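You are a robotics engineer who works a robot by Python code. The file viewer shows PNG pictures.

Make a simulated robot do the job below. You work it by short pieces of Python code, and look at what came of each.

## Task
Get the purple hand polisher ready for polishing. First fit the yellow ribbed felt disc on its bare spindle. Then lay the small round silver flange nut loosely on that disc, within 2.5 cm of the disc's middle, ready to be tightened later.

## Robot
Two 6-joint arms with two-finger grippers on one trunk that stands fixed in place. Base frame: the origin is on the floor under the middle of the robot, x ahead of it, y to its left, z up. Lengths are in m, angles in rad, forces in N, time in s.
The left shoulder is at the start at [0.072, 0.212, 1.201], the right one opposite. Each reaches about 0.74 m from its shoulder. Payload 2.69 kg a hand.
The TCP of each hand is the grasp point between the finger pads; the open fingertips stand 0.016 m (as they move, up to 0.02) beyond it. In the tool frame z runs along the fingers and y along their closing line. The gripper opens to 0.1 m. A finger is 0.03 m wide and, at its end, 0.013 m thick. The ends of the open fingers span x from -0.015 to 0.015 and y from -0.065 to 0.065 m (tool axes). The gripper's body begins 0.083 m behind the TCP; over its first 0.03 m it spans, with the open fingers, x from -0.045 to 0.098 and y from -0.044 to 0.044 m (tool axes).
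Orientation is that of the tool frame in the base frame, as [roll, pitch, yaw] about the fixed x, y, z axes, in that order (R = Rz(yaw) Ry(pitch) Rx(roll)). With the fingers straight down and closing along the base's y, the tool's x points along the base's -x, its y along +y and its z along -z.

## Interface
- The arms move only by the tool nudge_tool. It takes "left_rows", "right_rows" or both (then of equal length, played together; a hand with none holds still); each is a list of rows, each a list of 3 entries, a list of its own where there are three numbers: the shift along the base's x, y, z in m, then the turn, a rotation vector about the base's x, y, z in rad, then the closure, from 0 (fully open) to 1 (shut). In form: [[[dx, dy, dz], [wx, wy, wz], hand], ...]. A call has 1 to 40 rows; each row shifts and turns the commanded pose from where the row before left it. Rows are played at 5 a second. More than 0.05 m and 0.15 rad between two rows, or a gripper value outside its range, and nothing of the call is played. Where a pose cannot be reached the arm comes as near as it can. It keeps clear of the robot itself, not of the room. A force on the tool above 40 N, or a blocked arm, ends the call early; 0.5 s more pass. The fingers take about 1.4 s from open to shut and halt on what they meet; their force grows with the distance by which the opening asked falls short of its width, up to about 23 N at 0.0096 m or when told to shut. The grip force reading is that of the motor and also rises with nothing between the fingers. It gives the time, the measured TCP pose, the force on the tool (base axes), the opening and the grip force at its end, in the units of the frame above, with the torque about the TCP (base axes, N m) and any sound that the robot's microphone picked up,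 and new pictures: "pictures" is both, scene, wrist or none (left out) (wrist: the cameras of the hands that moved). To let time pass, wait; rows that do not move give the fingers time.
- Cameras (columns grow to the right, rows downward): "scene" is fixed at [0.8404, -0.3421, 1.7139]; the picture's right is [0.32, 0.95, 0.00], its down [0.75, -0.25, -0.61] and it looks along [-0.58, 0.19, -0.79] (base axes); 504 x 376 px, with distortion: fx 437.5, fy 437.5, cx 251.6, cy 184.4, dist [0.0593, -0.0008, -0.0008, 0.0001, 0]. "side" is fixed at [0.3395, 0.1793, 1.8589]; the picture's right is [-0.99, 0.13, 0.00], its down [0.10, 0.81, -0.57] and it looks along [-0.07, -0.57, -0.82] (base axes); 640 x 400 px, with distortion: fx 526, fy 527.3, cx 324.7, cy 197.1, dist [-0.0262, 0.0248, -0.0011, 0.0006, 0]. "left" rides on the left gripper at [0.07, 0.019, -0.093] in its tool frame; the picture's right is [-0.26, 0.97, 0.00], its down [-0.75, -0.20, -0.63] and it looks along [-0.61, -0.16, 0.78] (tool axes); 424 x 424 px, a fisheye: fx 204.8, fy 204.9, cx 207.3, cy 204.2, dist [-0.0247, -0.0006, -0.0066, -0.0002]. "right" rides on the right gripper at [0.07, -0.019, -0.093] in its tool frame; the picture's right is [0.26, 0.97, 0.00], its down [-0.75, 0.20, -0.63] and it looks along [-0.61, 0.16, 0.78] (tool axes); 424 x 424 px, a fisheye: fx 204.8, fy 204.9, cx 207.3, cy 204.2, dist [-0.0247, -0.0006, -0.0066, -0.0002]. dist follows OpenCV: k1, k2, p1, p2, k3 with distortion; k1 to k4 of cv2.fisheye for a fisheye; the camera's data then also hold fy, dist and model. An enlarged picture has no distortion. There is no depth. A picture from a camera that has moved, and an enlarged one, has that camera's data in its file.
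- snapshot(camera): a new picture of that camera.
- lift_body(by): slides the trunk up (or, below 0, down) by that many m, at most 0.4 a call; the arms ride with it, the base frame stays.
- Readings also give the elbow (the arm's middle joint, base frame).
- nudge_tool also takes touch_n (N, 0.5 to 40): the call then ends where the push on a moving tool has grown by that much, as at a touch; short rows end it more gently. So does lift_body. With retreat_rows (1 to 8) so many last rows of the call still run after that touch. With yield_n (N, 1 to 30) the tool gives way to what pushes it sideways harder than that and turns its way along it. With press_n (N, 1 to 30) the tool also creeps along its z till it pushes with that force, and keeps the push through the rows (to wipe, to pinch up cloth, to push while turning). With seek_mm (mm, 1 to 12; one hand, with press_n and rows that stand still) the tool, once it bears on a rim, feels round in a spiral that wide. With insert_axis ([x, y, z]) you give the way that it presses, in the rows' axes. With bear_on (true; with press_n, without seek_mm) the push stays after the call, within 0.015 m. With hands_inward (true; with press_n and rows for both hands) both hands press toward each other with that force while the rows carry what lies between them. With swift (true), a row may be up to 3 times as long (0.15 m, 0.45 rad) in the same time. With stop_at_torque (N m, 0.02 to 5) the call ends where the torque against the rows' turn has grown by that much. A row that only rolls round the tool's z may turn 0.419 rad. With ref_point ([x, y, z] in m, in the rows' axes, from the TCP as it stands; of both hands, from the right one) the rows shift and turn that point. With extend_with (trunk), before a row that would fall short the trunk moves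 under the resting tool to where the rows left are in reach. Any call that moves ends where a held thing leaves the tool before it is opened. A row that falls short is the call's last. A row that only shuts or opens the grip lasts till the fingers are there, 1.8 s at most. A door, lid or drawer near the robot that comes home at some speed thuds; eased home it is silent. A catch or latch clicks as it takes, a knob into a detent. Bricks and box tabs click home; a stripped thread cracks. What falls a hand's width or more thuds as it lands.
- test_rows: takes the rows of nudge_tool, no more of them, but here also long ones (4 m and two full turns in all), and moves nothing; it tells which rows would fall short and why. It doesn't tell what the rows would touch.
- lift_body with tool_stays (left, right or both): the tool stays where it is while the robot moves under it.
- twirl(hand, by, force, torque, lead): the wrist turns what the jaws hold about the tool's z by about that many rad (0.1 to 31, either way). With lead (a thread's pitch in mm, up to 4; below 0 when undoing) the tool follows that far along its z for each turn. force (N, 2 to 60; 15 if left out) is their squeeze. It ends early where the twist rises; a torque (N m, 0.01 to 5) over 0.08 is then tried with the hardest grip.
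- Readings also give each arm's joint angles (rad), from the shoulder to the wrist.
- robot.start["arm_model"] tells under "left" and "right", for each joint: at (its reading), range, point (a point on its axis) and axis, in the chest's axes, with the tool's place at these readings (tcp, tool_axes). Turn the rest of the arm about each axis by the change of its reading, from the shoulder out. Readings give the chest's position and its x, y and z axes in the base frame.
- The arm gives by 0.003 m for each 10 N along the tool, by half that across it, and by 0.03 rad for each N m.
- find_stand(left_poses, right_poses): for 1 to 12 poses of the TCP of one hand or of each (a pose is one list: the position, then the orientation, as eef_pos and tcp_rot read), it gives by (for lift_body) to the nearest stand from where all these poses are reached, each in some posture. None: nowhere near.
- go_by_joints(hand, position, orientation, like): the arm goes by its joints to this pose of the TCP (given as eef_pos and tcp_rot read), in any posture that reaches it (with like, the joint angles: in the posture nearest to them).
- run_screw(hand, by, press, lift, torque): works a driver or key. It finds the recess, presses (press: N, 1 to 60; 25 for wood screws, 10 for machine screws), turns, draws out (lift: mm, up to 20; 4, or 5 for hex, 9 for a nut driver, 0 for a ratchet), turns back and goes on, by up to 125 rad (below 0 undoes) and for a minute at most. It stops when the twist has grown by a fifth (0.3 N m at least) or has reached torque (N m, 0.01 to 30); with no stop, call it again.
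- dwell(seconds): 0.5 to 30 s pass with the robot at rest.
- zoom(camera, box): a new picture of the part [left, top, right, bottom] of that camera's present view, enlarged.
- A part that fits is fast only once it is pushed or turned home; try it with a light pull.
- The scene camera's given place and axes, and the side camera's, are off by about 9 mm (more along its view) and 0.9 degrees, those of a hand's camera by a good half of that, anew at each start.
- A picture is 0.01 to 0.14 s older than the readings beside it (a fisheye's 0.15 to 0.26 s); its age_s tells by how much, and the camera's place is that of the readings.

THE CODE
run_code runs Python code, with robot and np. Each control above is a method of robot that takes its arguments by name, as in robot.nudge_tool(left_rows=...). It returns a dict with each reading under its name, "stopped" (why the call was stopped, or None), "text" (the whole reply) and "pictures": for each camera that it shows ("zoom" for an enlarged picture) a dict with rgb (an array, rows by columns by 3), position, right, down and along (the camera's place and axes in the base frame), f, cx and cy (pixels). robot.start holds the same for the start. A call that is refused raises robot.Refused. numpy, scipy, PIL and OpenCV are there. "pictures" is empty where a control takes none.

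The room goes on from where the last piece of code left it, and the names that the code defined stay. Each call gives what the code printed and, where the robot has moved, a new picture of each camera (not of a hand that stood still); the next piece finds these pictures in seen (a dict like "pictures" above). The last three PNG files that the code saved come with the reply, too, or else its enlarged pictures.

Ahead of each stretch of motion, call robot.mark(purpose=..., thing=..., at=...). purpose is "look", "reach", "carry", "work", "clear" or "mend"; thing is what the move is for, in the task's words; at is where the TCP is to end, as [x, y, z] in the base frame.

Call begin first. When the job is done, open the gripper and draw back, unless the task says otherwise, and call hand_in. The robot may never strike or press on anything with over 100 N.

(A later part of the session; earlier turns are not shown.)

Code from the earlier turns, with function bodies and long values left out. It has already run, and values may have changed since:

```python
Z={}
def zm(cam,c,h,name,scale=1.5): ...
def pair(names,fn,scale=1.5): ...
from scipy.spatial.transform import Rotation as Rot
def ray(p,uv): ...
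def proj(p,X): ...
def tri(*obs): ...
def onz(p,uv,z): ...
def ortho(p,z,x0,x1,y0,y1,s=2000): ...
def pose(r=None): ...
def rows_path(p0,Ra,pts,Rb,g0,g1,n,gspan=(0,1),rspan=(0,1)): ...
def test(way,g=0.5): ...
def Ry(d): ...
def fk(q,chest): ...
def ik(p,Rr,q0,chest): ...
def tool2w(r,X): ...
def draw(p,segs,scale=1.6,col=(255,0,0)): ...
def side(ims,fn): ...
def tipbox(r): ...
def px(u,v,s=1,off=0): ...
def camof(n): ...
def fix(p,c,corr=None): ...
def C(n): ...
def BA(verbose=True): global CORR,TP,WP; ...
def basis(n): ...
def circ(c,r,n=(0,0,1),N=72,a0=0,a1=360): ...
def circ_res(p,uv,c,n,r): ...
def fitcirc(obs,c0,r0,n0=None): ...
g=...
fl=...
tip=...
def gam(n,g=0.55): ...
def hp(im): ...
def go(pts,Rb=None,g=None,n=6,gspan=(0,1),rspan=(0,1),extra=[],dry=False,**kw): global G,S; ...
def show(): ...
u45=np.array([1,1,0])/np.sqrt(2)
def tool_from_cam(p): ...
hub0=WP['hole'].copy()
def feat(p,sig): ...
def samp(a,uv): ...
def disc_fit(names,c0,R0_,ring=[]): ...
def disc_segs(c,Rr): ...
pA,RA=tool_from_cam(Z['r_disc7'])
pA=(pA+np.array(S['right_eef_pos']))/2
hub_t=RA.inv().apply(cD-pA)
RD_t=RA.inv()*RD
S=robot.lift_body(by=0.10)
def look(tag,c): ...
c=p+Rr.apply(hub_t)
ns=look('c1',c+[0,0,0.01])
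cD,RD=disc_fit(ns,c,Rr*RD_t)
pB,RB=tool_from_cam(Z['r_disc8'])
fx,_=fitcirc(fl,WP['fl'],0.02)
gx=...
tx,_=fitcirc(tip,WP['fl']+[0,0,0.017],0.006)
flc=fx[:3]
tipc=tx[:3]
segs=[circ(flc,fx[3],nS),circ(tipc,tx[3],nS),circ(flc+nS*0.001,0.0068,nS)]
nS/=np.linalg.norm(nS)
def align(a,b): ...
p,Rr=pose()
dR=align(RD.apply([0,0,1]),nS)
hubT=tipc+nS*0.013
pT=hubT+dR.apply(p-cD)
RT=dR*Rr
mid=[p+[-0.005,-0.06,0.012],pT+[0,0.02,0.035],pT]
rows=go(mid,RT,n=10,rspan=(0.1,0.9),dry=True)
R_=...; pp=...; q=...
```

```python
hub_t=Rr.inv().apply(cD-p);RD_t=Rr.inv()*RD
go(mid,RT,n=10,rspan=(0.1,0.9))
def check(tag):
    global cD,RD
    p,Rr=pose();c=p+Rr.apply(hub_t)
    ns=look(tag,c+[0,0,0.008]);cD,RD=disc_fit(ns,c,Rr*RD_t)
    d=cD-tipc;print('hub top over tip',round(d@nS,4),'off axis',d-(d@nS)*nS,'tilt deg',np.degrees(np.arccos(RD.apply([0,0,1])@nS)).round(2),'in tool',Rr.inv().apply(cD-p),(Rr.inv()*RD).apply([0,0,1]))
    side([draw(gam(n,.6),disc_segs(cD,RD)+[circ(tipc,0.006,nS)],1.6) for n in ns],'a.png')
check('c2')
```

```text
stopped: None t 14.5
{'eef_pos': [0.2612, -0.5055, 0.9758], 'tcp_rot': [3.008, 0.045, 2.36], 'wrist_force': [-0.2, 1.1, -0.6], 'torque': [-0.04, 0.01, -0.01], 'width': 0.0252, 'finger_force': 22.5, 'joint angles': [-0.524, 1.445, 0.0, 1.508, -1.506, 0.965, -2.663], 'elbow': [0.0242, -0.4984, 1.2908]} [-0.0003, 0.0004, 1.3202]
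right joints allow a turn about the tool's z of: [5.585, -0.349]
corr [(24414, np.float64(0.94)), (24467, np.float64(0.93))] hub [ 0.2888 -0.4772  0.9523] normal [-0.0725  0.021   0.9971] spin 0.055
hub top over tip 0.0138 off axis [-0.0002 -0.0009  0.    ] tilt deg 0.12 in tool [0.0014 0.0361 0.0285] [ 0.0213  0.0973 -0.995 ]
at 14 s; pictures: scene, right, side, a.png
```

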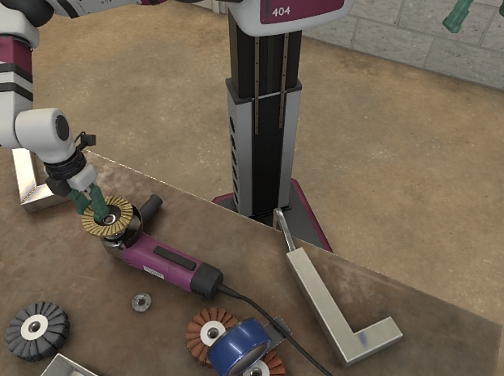

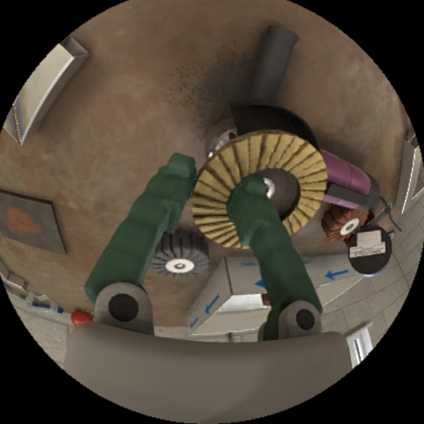

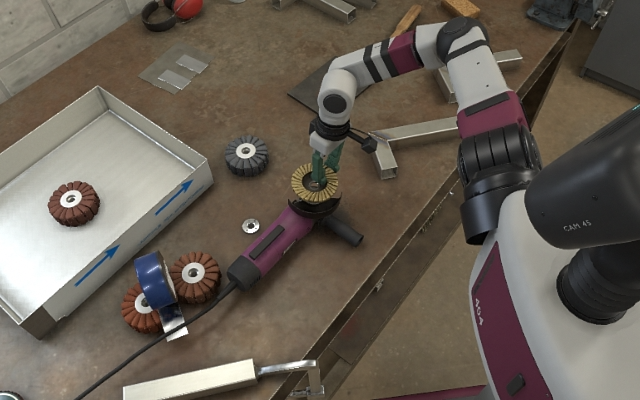

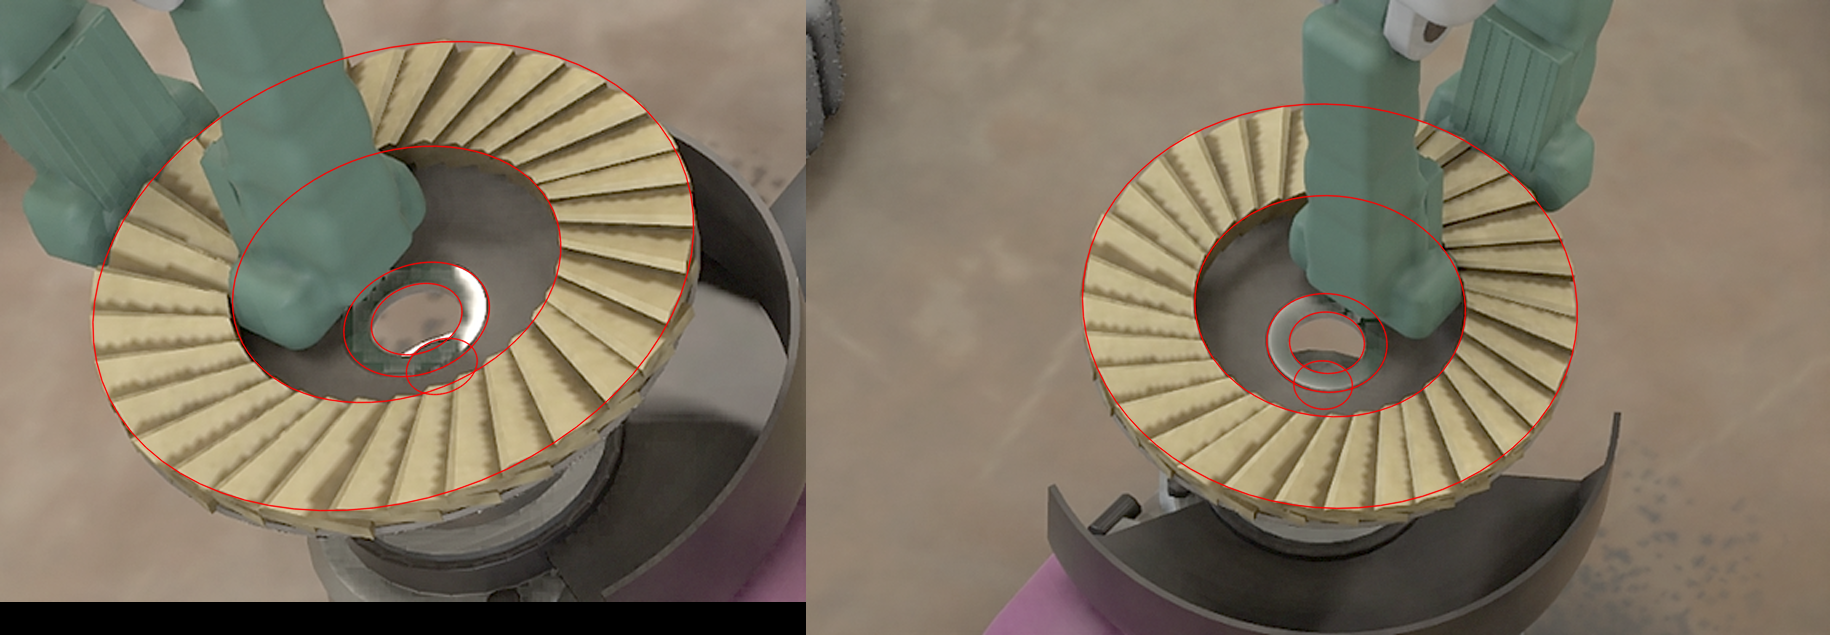

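```python
robot.mark(purpose='work',thing='yellow ribbed felt disc',at=(pose()[0]-nS*0.0255).tolist())
def offaxis():
    d=cD-tipc;return d-(d@nS)*nS
o=offaxis()
rows=[[(-o*a-nS*b).tolist(),[0,0,0],1.0] for a,b in [(0.6,0.002),(0.4,0.0025),(0,0.002),(0,0.001)]]
S=robot.nudge_tool(right_rows=rows,touch_n=3);show();check('c3')
```

```text
stopped: None t 15.8
{'eef_pos': [0.2597, -0.5028, 0.9687], 'tcp_rot': [3.006, 0.041, 2.358], 'wrist_force': [-0.6, -0.3, -1.4], 'torque': [-0.03, 0.01, -0.01], 'width': 0.0252, 'finger_force': 22.9, 'joint angles': [-0.499, 1.405, 0.0, 1.497, -1.548, 0.986, -2.662], 'elbow': [0.0236, -0.492, 1.276]} [-0.0003, 0.0004, 1.3202]
right joints allow a turn about the tool's z of: [5.585, -0.349]
corr [(24428, np.float64(0.91)), (24447, np.float64(0.92))] hub [ 0.2893 -0.4754  0.9442] normal [-0.0722  0.0198  0.9972] spin 0.054
hub top over tip 0.0057 off axis [-0.0003  0.001  -0.    ] tilt deg 0.18 in tool [-0.0006  0.0366  0.0298] [ 0.0242  0.0984 -0.9948]
at 16 s; pictures: scene, right, side, a.png
```

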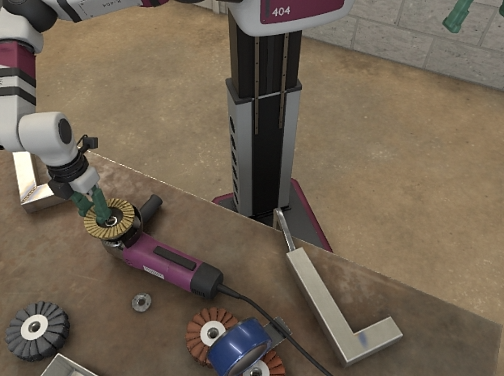

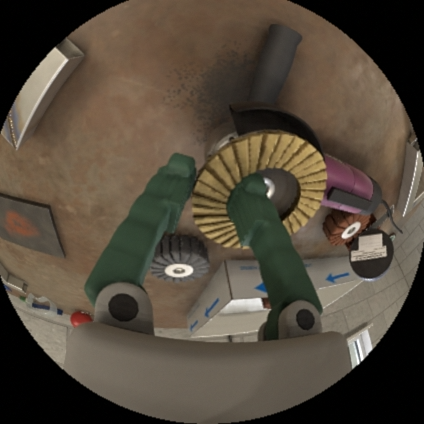

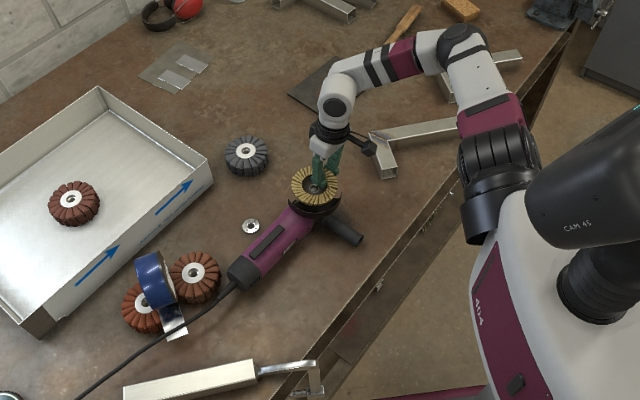

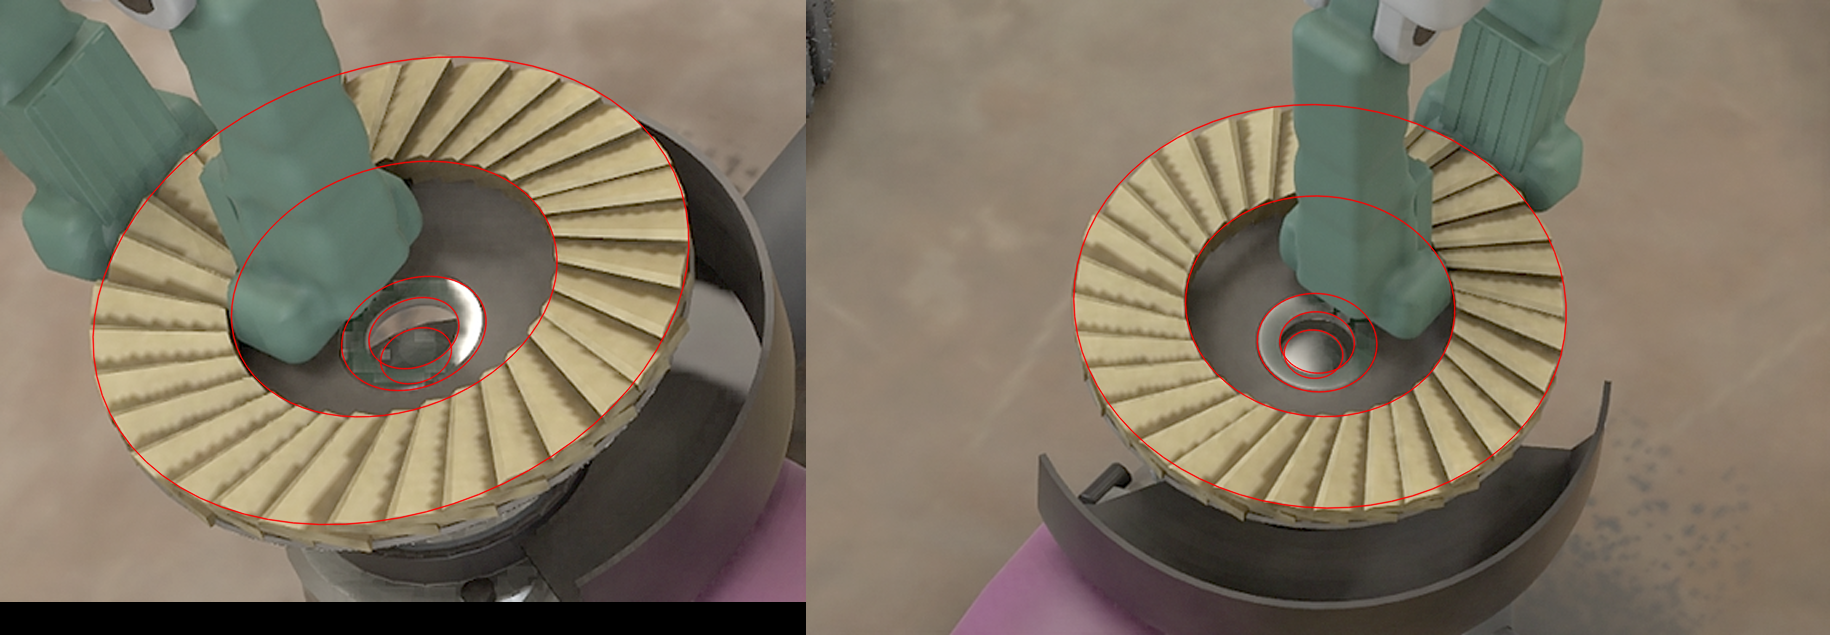

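```python
o=offaxis()*0.75
rows=[[(-o*a-nS*b).tolist(),[0,0,0],1.0] for a,b in [(0.9,0.0005),(0.1,0.0015),(0,0.002),(0,0.003),(0,0.003),(0,0.003),(0,0.002),(0,0.0015),(0,0.001),(0,0.001),(0,0.001),(0,0.001)]]
S=robot.nudge_tool(right_rows=rows,touch_n=3.5);show();check('c4')
```

```text
stopped: stopped in row 4 (right hand): the force on the tool changed by as much as was asked; the commanded pose now lies on the row's line, as far along as the tool got t 17.1
{'eef_pos': [0.2606, -0.5046, 0.9671], 'tcp_rot': [3.006, 0.041, 2.358], 'wrist_force': [-0.5, -0.2, -0.2], 'torque': [-0.05, 0.02, 0.01], 'width': 0.0252, 'finger_force': 22.1, 'joint angles': [-0.489, 1.395, 0.0, 1.487, -1.555, 0.995, -2.669], 'elbow': [0.0234, -0.4931, 1.2731]} [-0.0003, 0.0005, 1.3202]
right joints allow a turn about the tool's z of: [5.585, -0.349]
stopped in row 4 (right hand): the force on the tool changed by as much as was asked; the commanded pose now lies on the row's line, as far along as the tool got
corr [(24455, np.float64(0.9)), (24461, np.float64(0.92))] hub [ 0.2894 -0.4766  0.9421] normal [-0.0718  0.0212  0.9972] spin 0.054
hub top over tip 0.0036 off axis [-0.0003 -0.0001 -0.    ] tilt deg 0.1 in tool [0.0003 0.0364 0.0302] [ 0.0249  0.0997 -0.9947]
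at 17 s; pictures: scene, side, a.png
```

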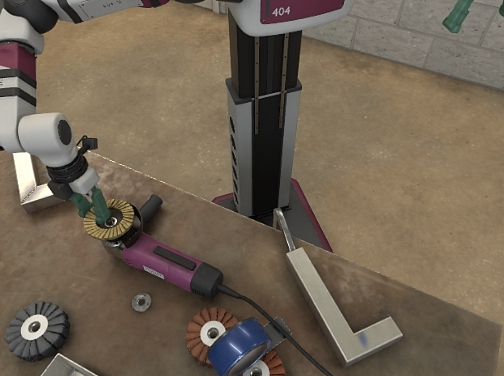

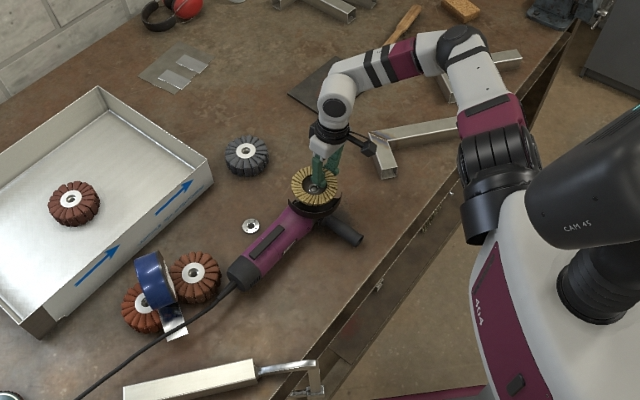

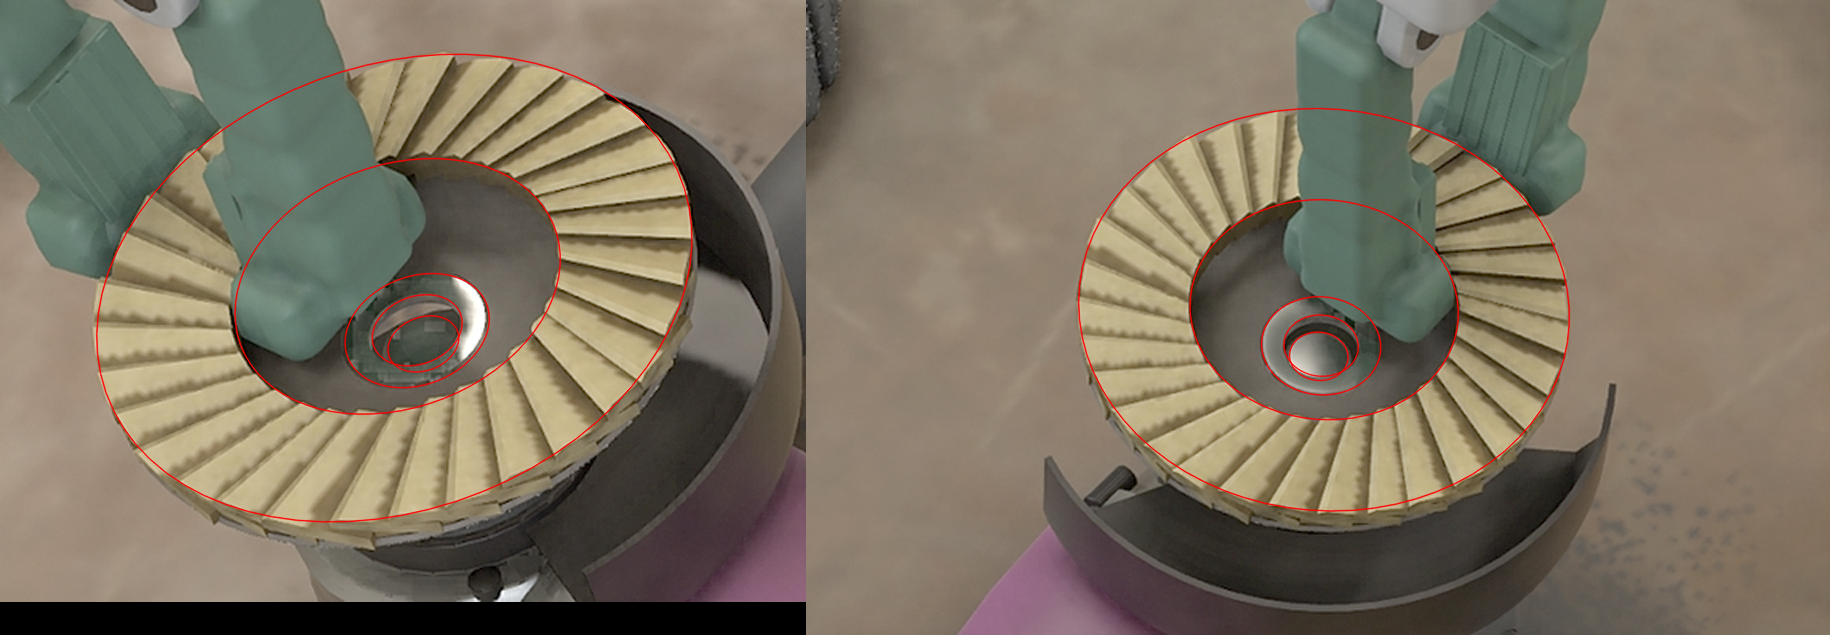

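```python
def close(tag,c,hs=20,hd=22):
    for cam,h in (('scene',hs),('side',hd)):
        uv=proj(fix(robot.start['pictures'][cam],cam),c)[0];zm(cam,uv,h,{'scene':'s_','side':'d_'}[cam]+tag)
    return ['s_'+tag,'d_'+tag]
ns=close('h1',cD)
n=RD.apply([0,0,1])
side([draw(gam(k,.7),[],1.6) for k in ns],'a.png')
side([draw(gam(k,.7),[circ(cD,0.0122,n),circ(cD,0.0076,n),circ(tipc,0.006,nS)],1.6) for k in ns],'b.png')
zm('right',(225,150),90,'r_h1');side([draw(gam('r_h1',.6),[],2)],'c.png')
```

```text
at 17 s; pictures: a.png, b.png, c.png
```

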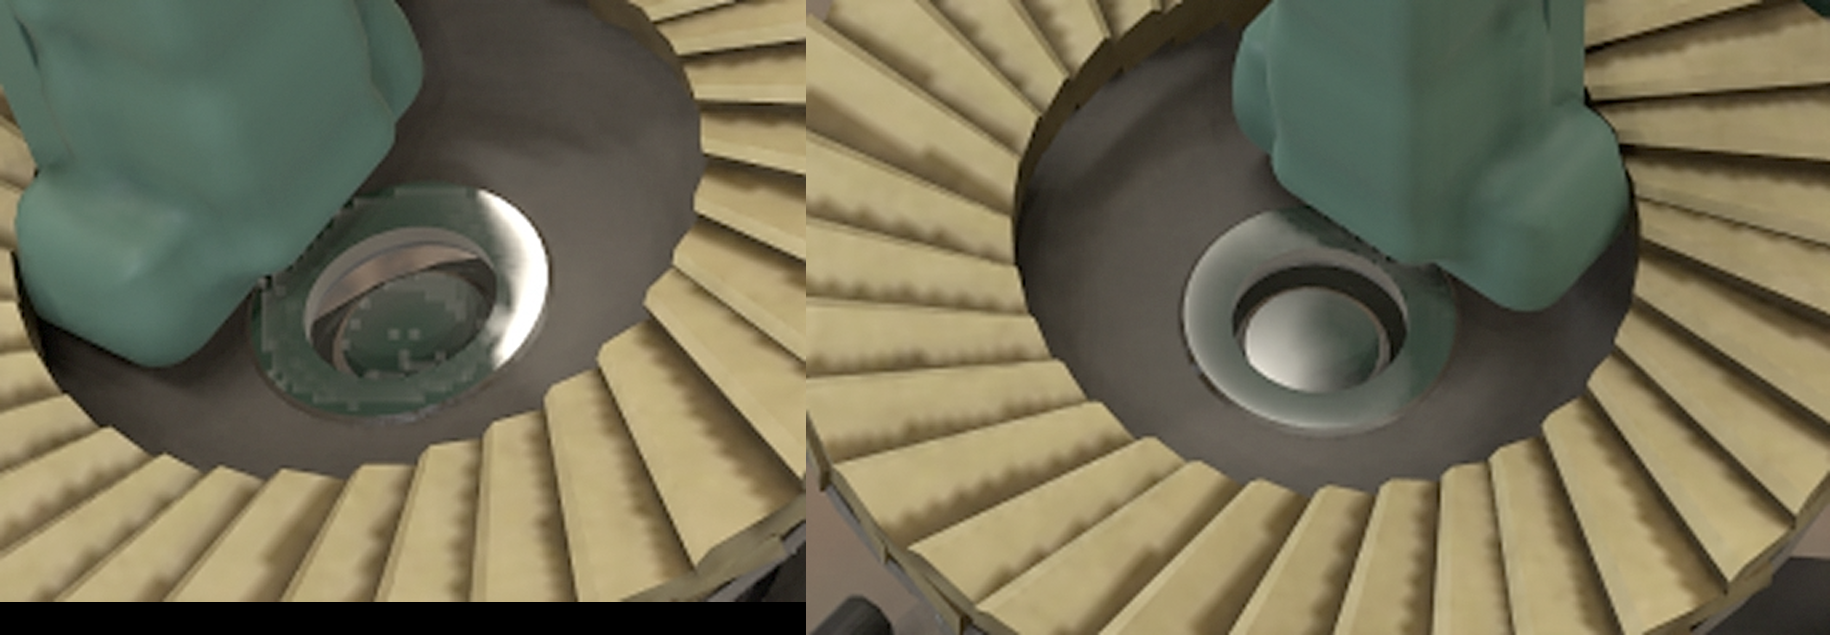

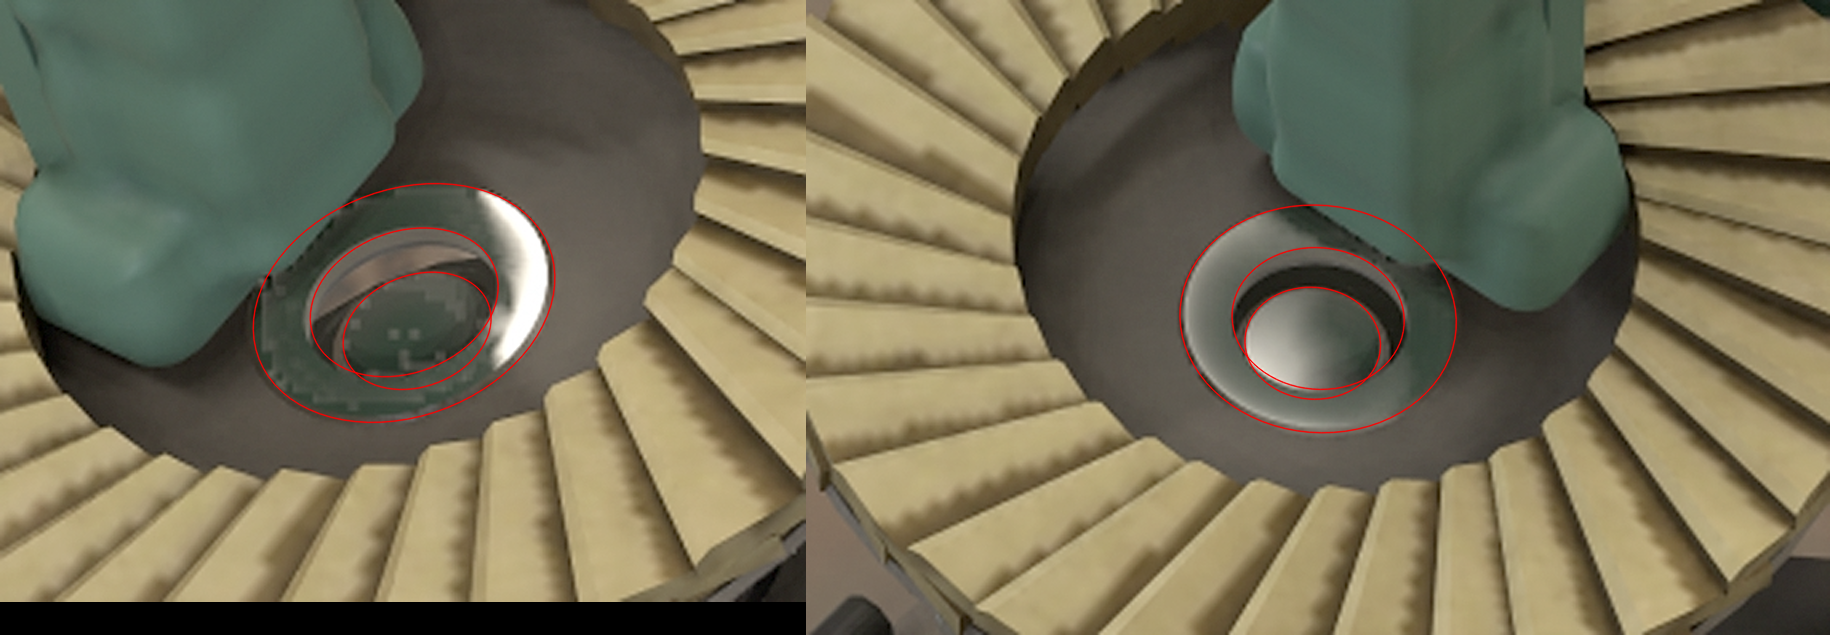

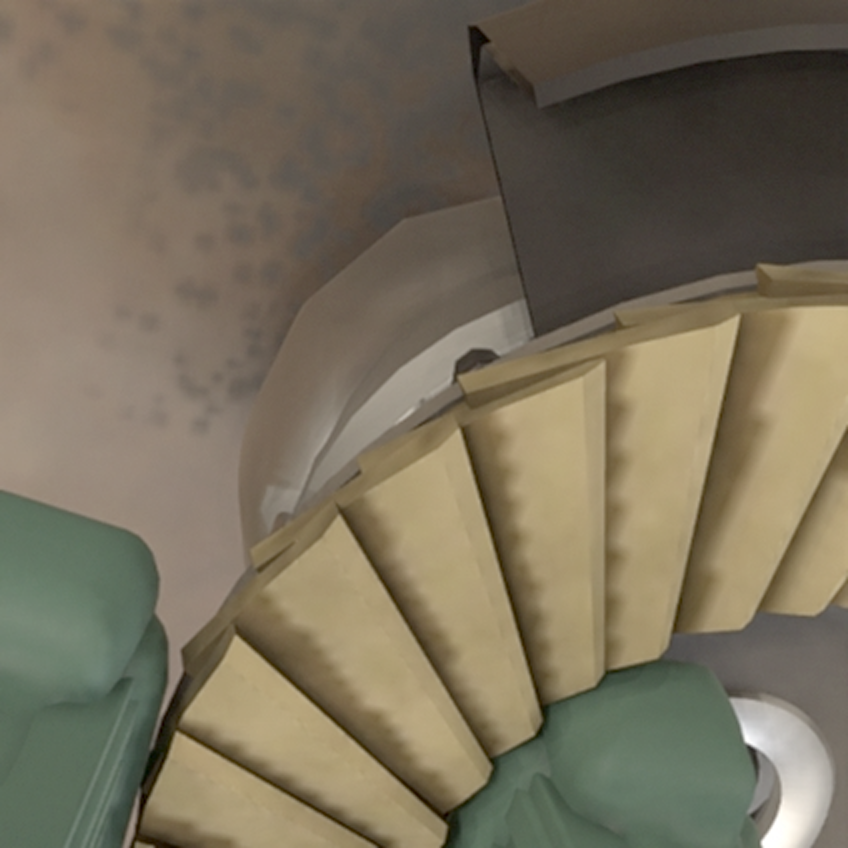

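```python
X,e=tri((C('s_h1'),px(401,302.5,1.6)),(C('d_h1'),px(1320.3,321.5,1.6,806)));d=X-tipc;print(X,e,d@nS,d-(d@nS)*nS)
X2,e=tri((C('s_h1'),px(414,330,1.6)),(C('d_h1'),px(1313,342.5,1.6,806)));print('tip seen',X2,e,X2-tipc)
# ring versus rib model in the reference pictures
for k in ['s_disc3','d_disc','s_disc2','d_disc2']: print(k,proj(C(k),hub0))
side([draw(gam(k,.7),[circ(hub0,0.0122),circ(hub0,0.0076),circ(hub0-[0,0,0.003],0.0076)],1.6) for k in ['s_disc2','d_disc2']],'a.png')
segs=[circ(tipc,0.006,nS),circ(tipc-nS*0.0009,0.0068,nS),circ(flc,0.0068,nS)]
side([draw(gam(k,.8),segs,1.6) for k in ['s_sp2','d_sp2']],'b.png')
```

```text
[ 0.2891 -0.4769  0.9414] [0.0002, 0.0002] 0.002959155428589586 [-0.0007 -0.0004 -0.    ]
tip seen [ 0.2899 -0.4768  0.9384] [0.0001, 0.0001] [-0.0001 -0.0002 -0.0001]
s_disc3 [[253.5541 209.5983]]
d_disc [[321.5393 210.7697]]
s_disc2 [[254.5801 111.7355]]
d_disc2 [[323.2801  63.8937]]
at 17 s; pictures: a.png, b.png
```

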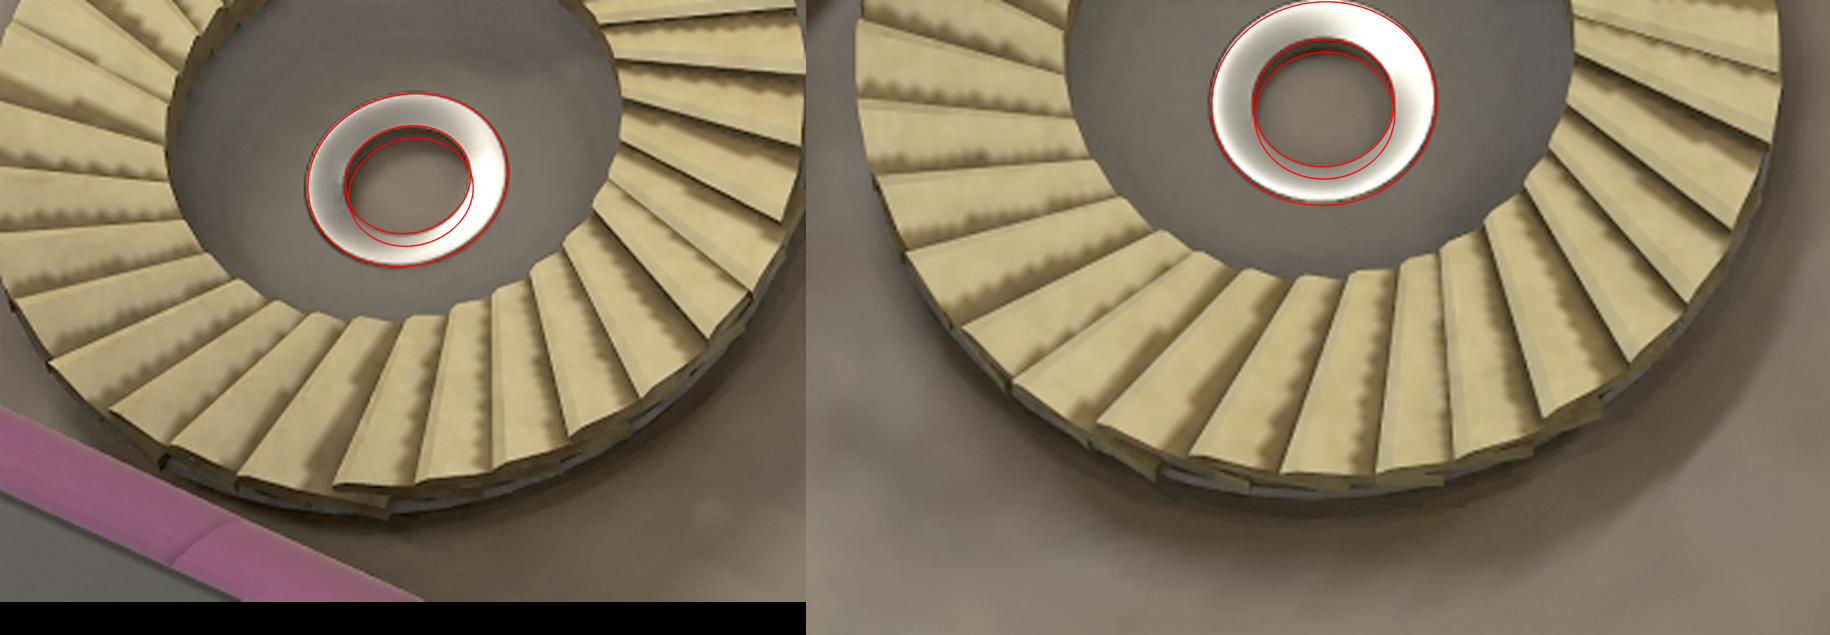

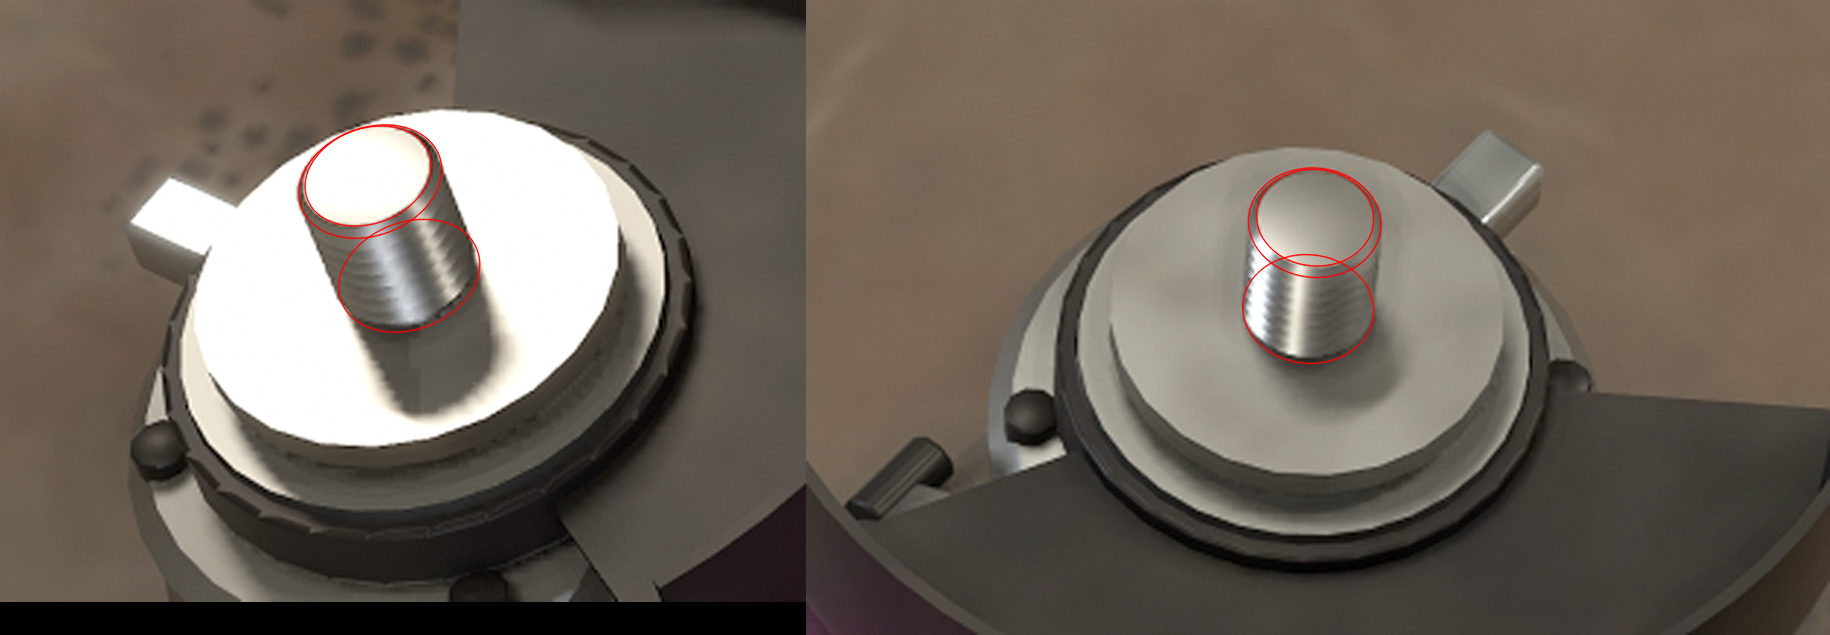

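```python
o=np.array([-0.0007,-0.0003,0])
rows=[[(-o*a-nS*b).tolist(),[0,0,0],1.0] for a,b in [(1,-0.0002),(0,0.0002),(0,0.001),(0,0.002),(0,0.003),(0,0.003),(0,0.003),(0,0.002),(0,0.0015),(0,0.001),(0,0.001),(0,0.001)]]
S=robot.nudge_tool(right_rows=rows,touch_n=3.5);show();check('c5')
ns=close('h2',cD);n=RD.apply([0,0,1])
side([draw(gam(k,.7),[],1.6) for k in ns],'b.png')
```

```text
stopped: stopped in row 10 (right hand): the force on the tool changed by as much as was asked; the commanded pose now lies on the row's line, as far along as the tool got t 19.6
{'eef_pos': [0.2628, -0.5038, 0.9506], 'tcp_rot': [2.999, 0.045, 2.359], 'wrist_force': [-1.4, -1.8, -1.3], 'torque': [0.05, -0.22, 0.03], 'width': 0.0252, 'finger_force': 21.9, 'joint angles': [-0.438, 1.318, 0.0, 1.449, -1.621, 1.025, -2.69], 'elbow': [0.0223, -0.4872, 1.2511]} [-0.0004, 0.0003, 1.3196]
right joints allow a turn about the tool's z of: [5.585, -0.349]
heard: snap
stopped in row 10 (right hand): the force on the tool changed by as much as was asked; the commanded pose now lies on the row's line, as far along as the tool got
corr [(24096, np.float64(0.92)), (24402, np.float64(0.93))] hub [ 0.2914 -0.4768  0.9258] normal [-0.0833  0.0204  0.9963] spin 0.055
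hub top over tip -0.0128 off axis [0.0005 0.     0.    ] tilt deg 0.68 in tool [-0.0002  0.0354  0.0301] [ 0.0286  0.0981 -0.9948]
at 20 s; pictures: scene, right, side, a.png, b.png
```

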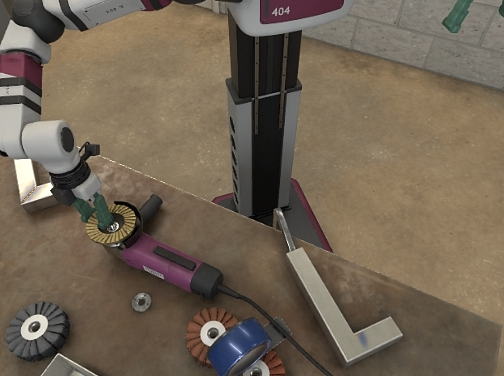

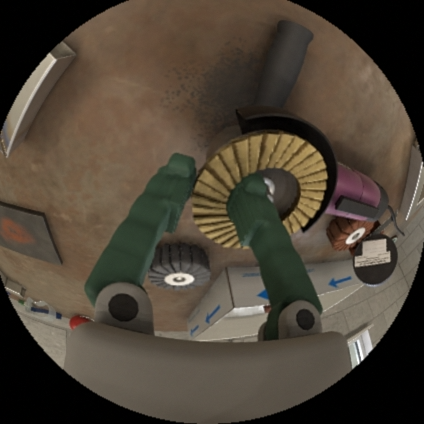

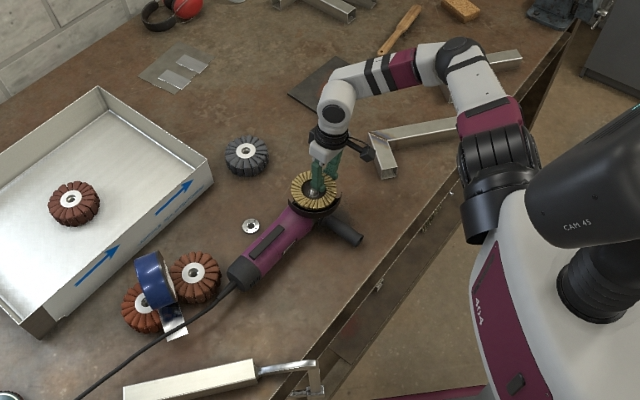

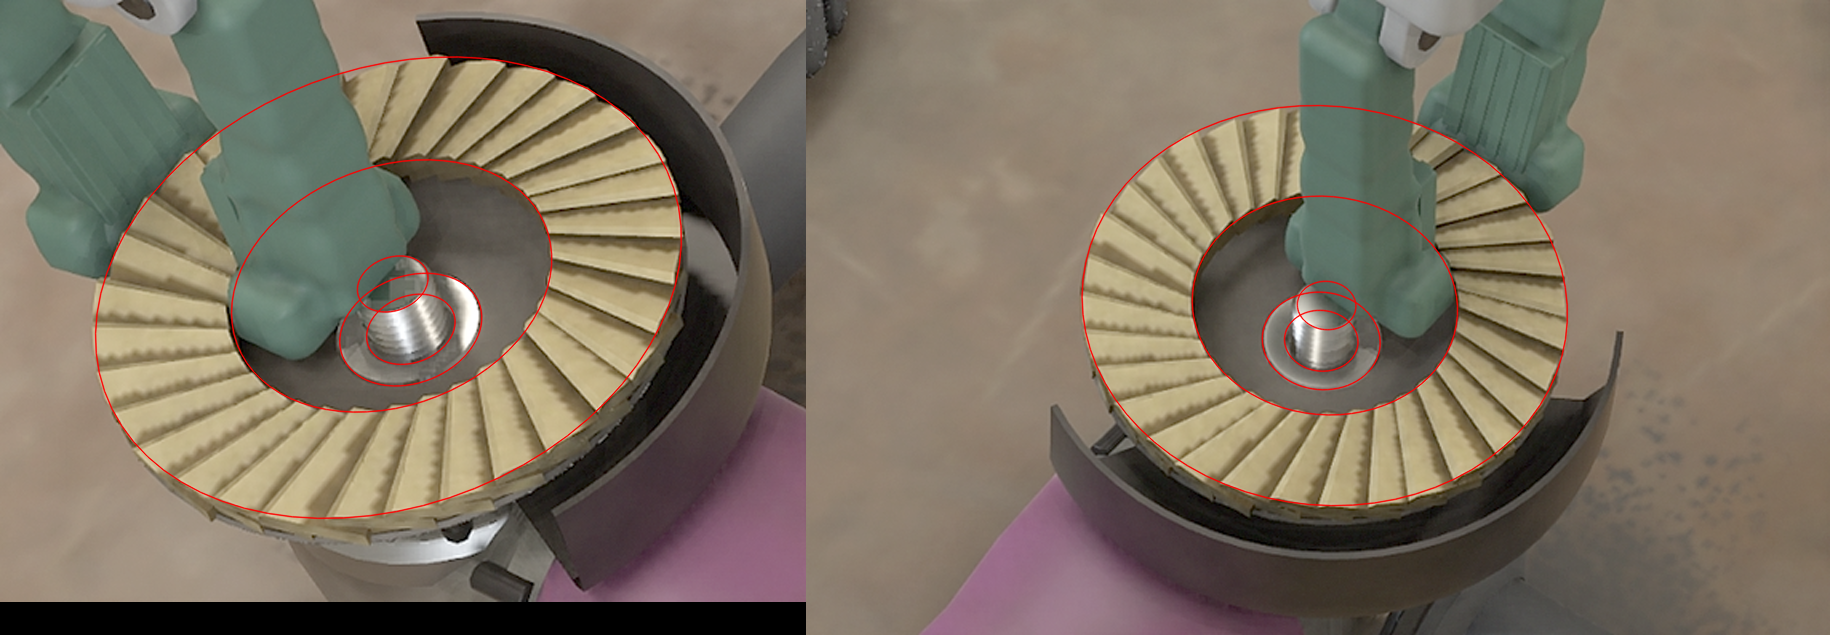

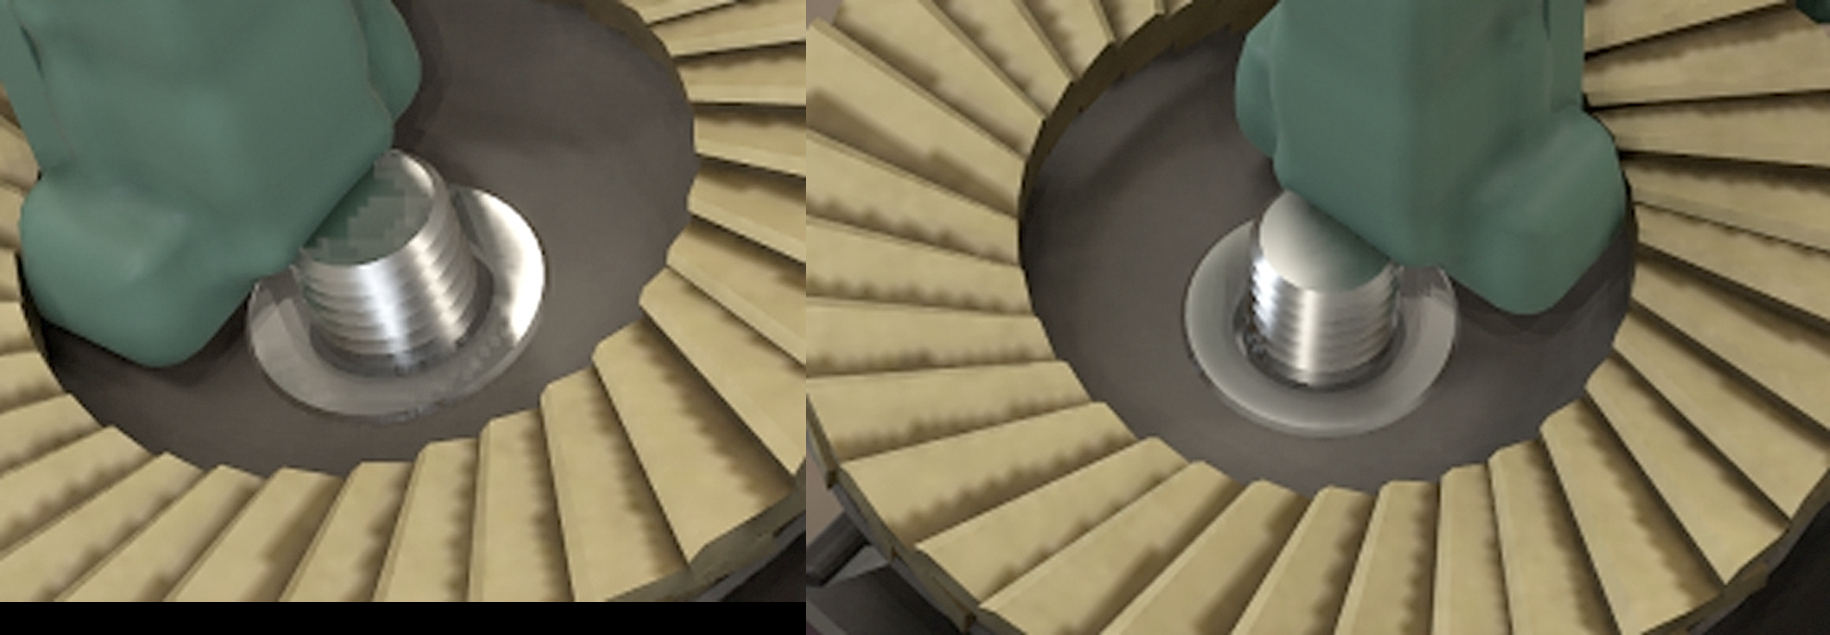

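```python
for a,b in [((292,255),(1277,178)),((392,132),(1408,264))]:
    X,e=tri((C('s_h2'),px(*a,1.6)),(C('d_h2'),px(*b,1.6,806)));d=X-tipc;p,Rr=pose();print(e,'above tip',d@nS,'radial',(d-(d@nS)*nS)@u45,'tool',Rr.inv().apply(X-p))
cSeat=cD.copy()
S=robot.nudge_tool(right_rows=[[(nS*0.0005).tolist(),[0,0,0],1.0] for i in range(5)],touch_n=3);show();check('c6')
```

```text
[0.0, 0.0] above tip 0.0009668119563925343 radial -0.0014062530966210069 tool [-0.0067  0.0351  0.0161]
[0.0002, 0.0002] above tip 7.773753815974266e-05 radial -0.0024322737981745035 tool [0.0075 0.034  0.0172]
stopped: None t 20.9
{'eef_pos': [0.2621, -0.5046, 0.9543], 'tcp_rot': [3.009, 0.043, 2.361], 'wrist_force': [-0.3, 0.1, -1.1], 'torque': [-0.02, 0.01, 0.01], 'width': 0.0252, 'finger_force': 22.4, 'joint angles': [-0.445, 1.333, 0.0, 1.459, -1.614, 1.026, -2.677], 'elbow': [0.026, -0.4907, 1.2573]} [-0.0003, 0.0004, 1.3201]
right joints allow a turn about the tool's z of: [5.585, -0.175]
heard: pop
corr [(24127, np.float64(0.89)), (24436, np.float64(0.92))] hub [ 0.2913 -0.4761  0.9291] normal [-0.0754  0.0223  0.9969] spin 0.054
hub top over tip -0.0095 off axis [0.0006 0.0007 0.    ] tilt deg 0.21 in tool [0.0004 0.0371 0.0304] [ 0.0263  0.0952 -0.9951]
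at 21 s; pictures: scene, right, side, a.png
```

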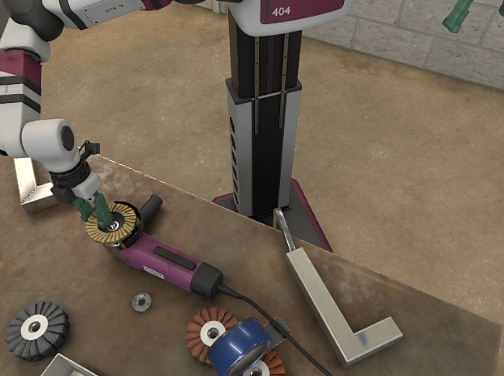

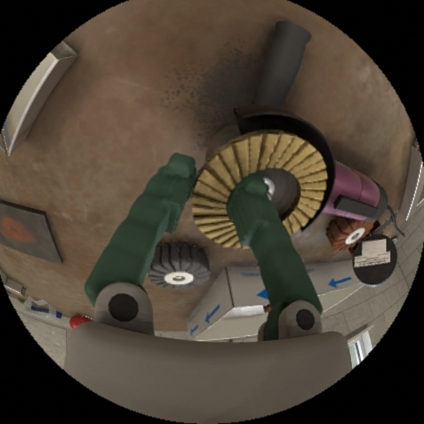

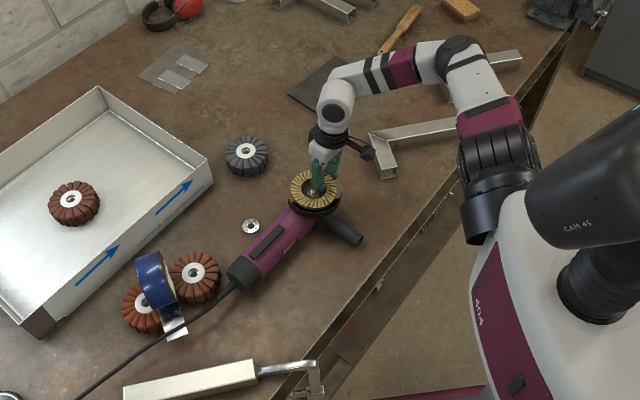

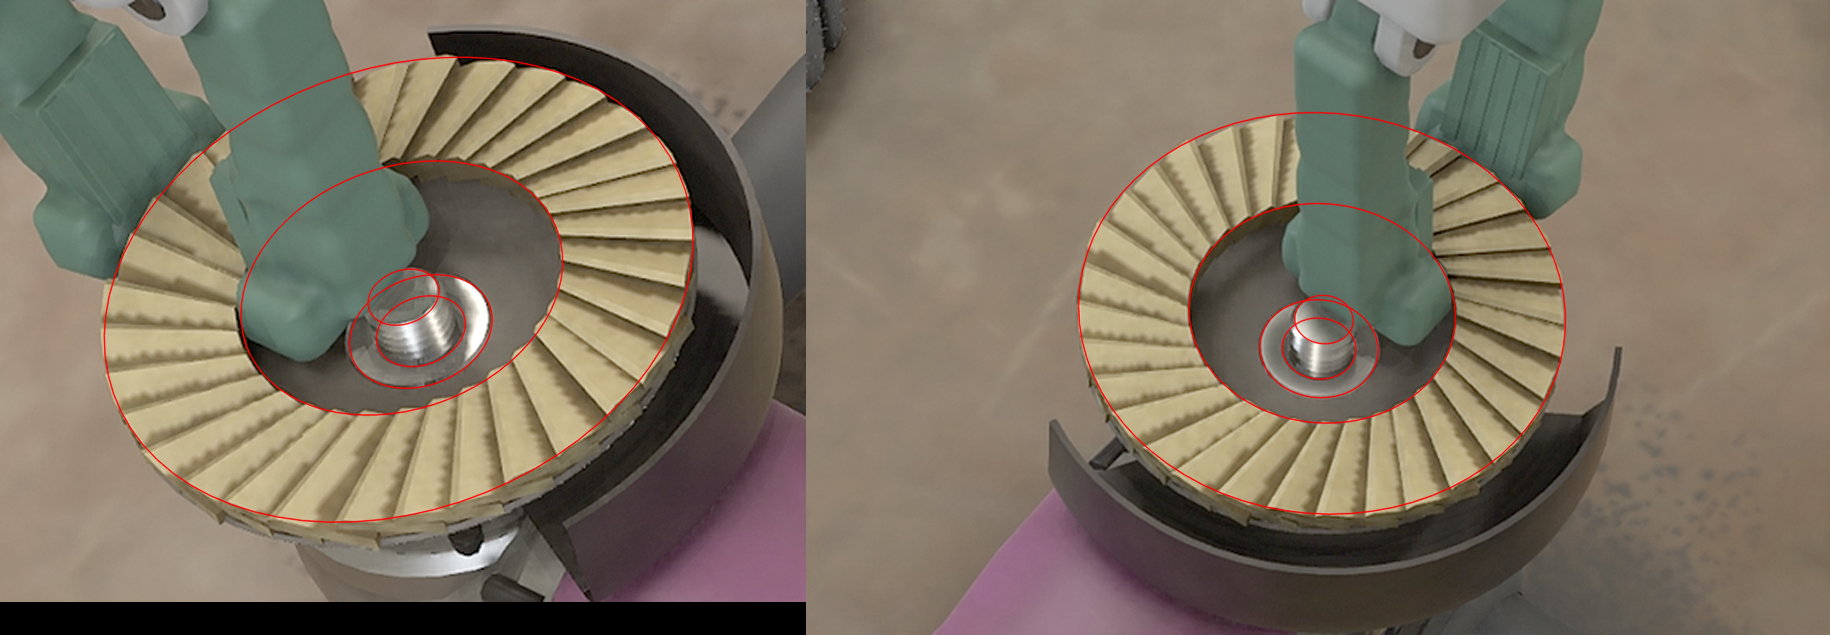

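```python
robot.mark(purpose='work',thing='yellow ribbed felt disc',at=(pose()[0]-nS*0.004).tolist())
rows=[[(np.array([-0.0002,-0.0003,0])*a-nS*b).tolist(),[0,0,0],1.0] for a,b in [(1,0.001),(0,0.001),(0,0.001),(0,0.0007),(0,0.0007),(0,0.0007),(0,0.0007),(0,0.0007)]]
S=robot.nudge_tool(right_rows=rows,touch_n=7);show();check('c7')
ns=close('h3',cD)
side([draw(gam(k,.7),[],1.6) for k in ns],'b.png')
```

```text
stopped: stopped in row 8 (right hand): the force on the tool changed by as much as was asked; the commanded pose now lies on the row's line, as far along as the tool got t 23.2
{'eef_pos': [0.2631, -0.5052, 0.9504], 'tcp_rot': [3.001, 0.04, 2.362], 'wrist_force': [0.3, -0.2, -0.6], 'torque': [0.02, -0.1, 0.02], 'width': 0.0252, 'finger_force': 22.3, 'joint angles': [-0.431, 1.312, 0.0, 1.438, -1.621, 1.035, -2.697], 'elbow': [0.0255, -0.4886, 1.2514]} [-0.0003, 0.0006, 1.3204]
right joints allow a turn about the tool's z of: [5.585, -0.175]
heard: snap
stopped in row 8 (right hand): the force on the tool changed by as much as was asked; the commanded pose now lies on the row's line, as far along as the tool got
corr [(24066, np.float64(0.92)), (24407, np.float64(0.93))] hub [ 0.2917 -0.4771  0.9259] normal [-0.0794  0.0163  0.9967] spin 0.055
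hub top over tip -0.0127 off axis [ 0.0008 -0.0002  0.0001] tilt deg 0.58 in tool [0.0004 0.0363 0.0299] [ 0.0281  0.0962 -0.995 ]
at 23 s; pictures: scene, right, side, a.png, b.png
```

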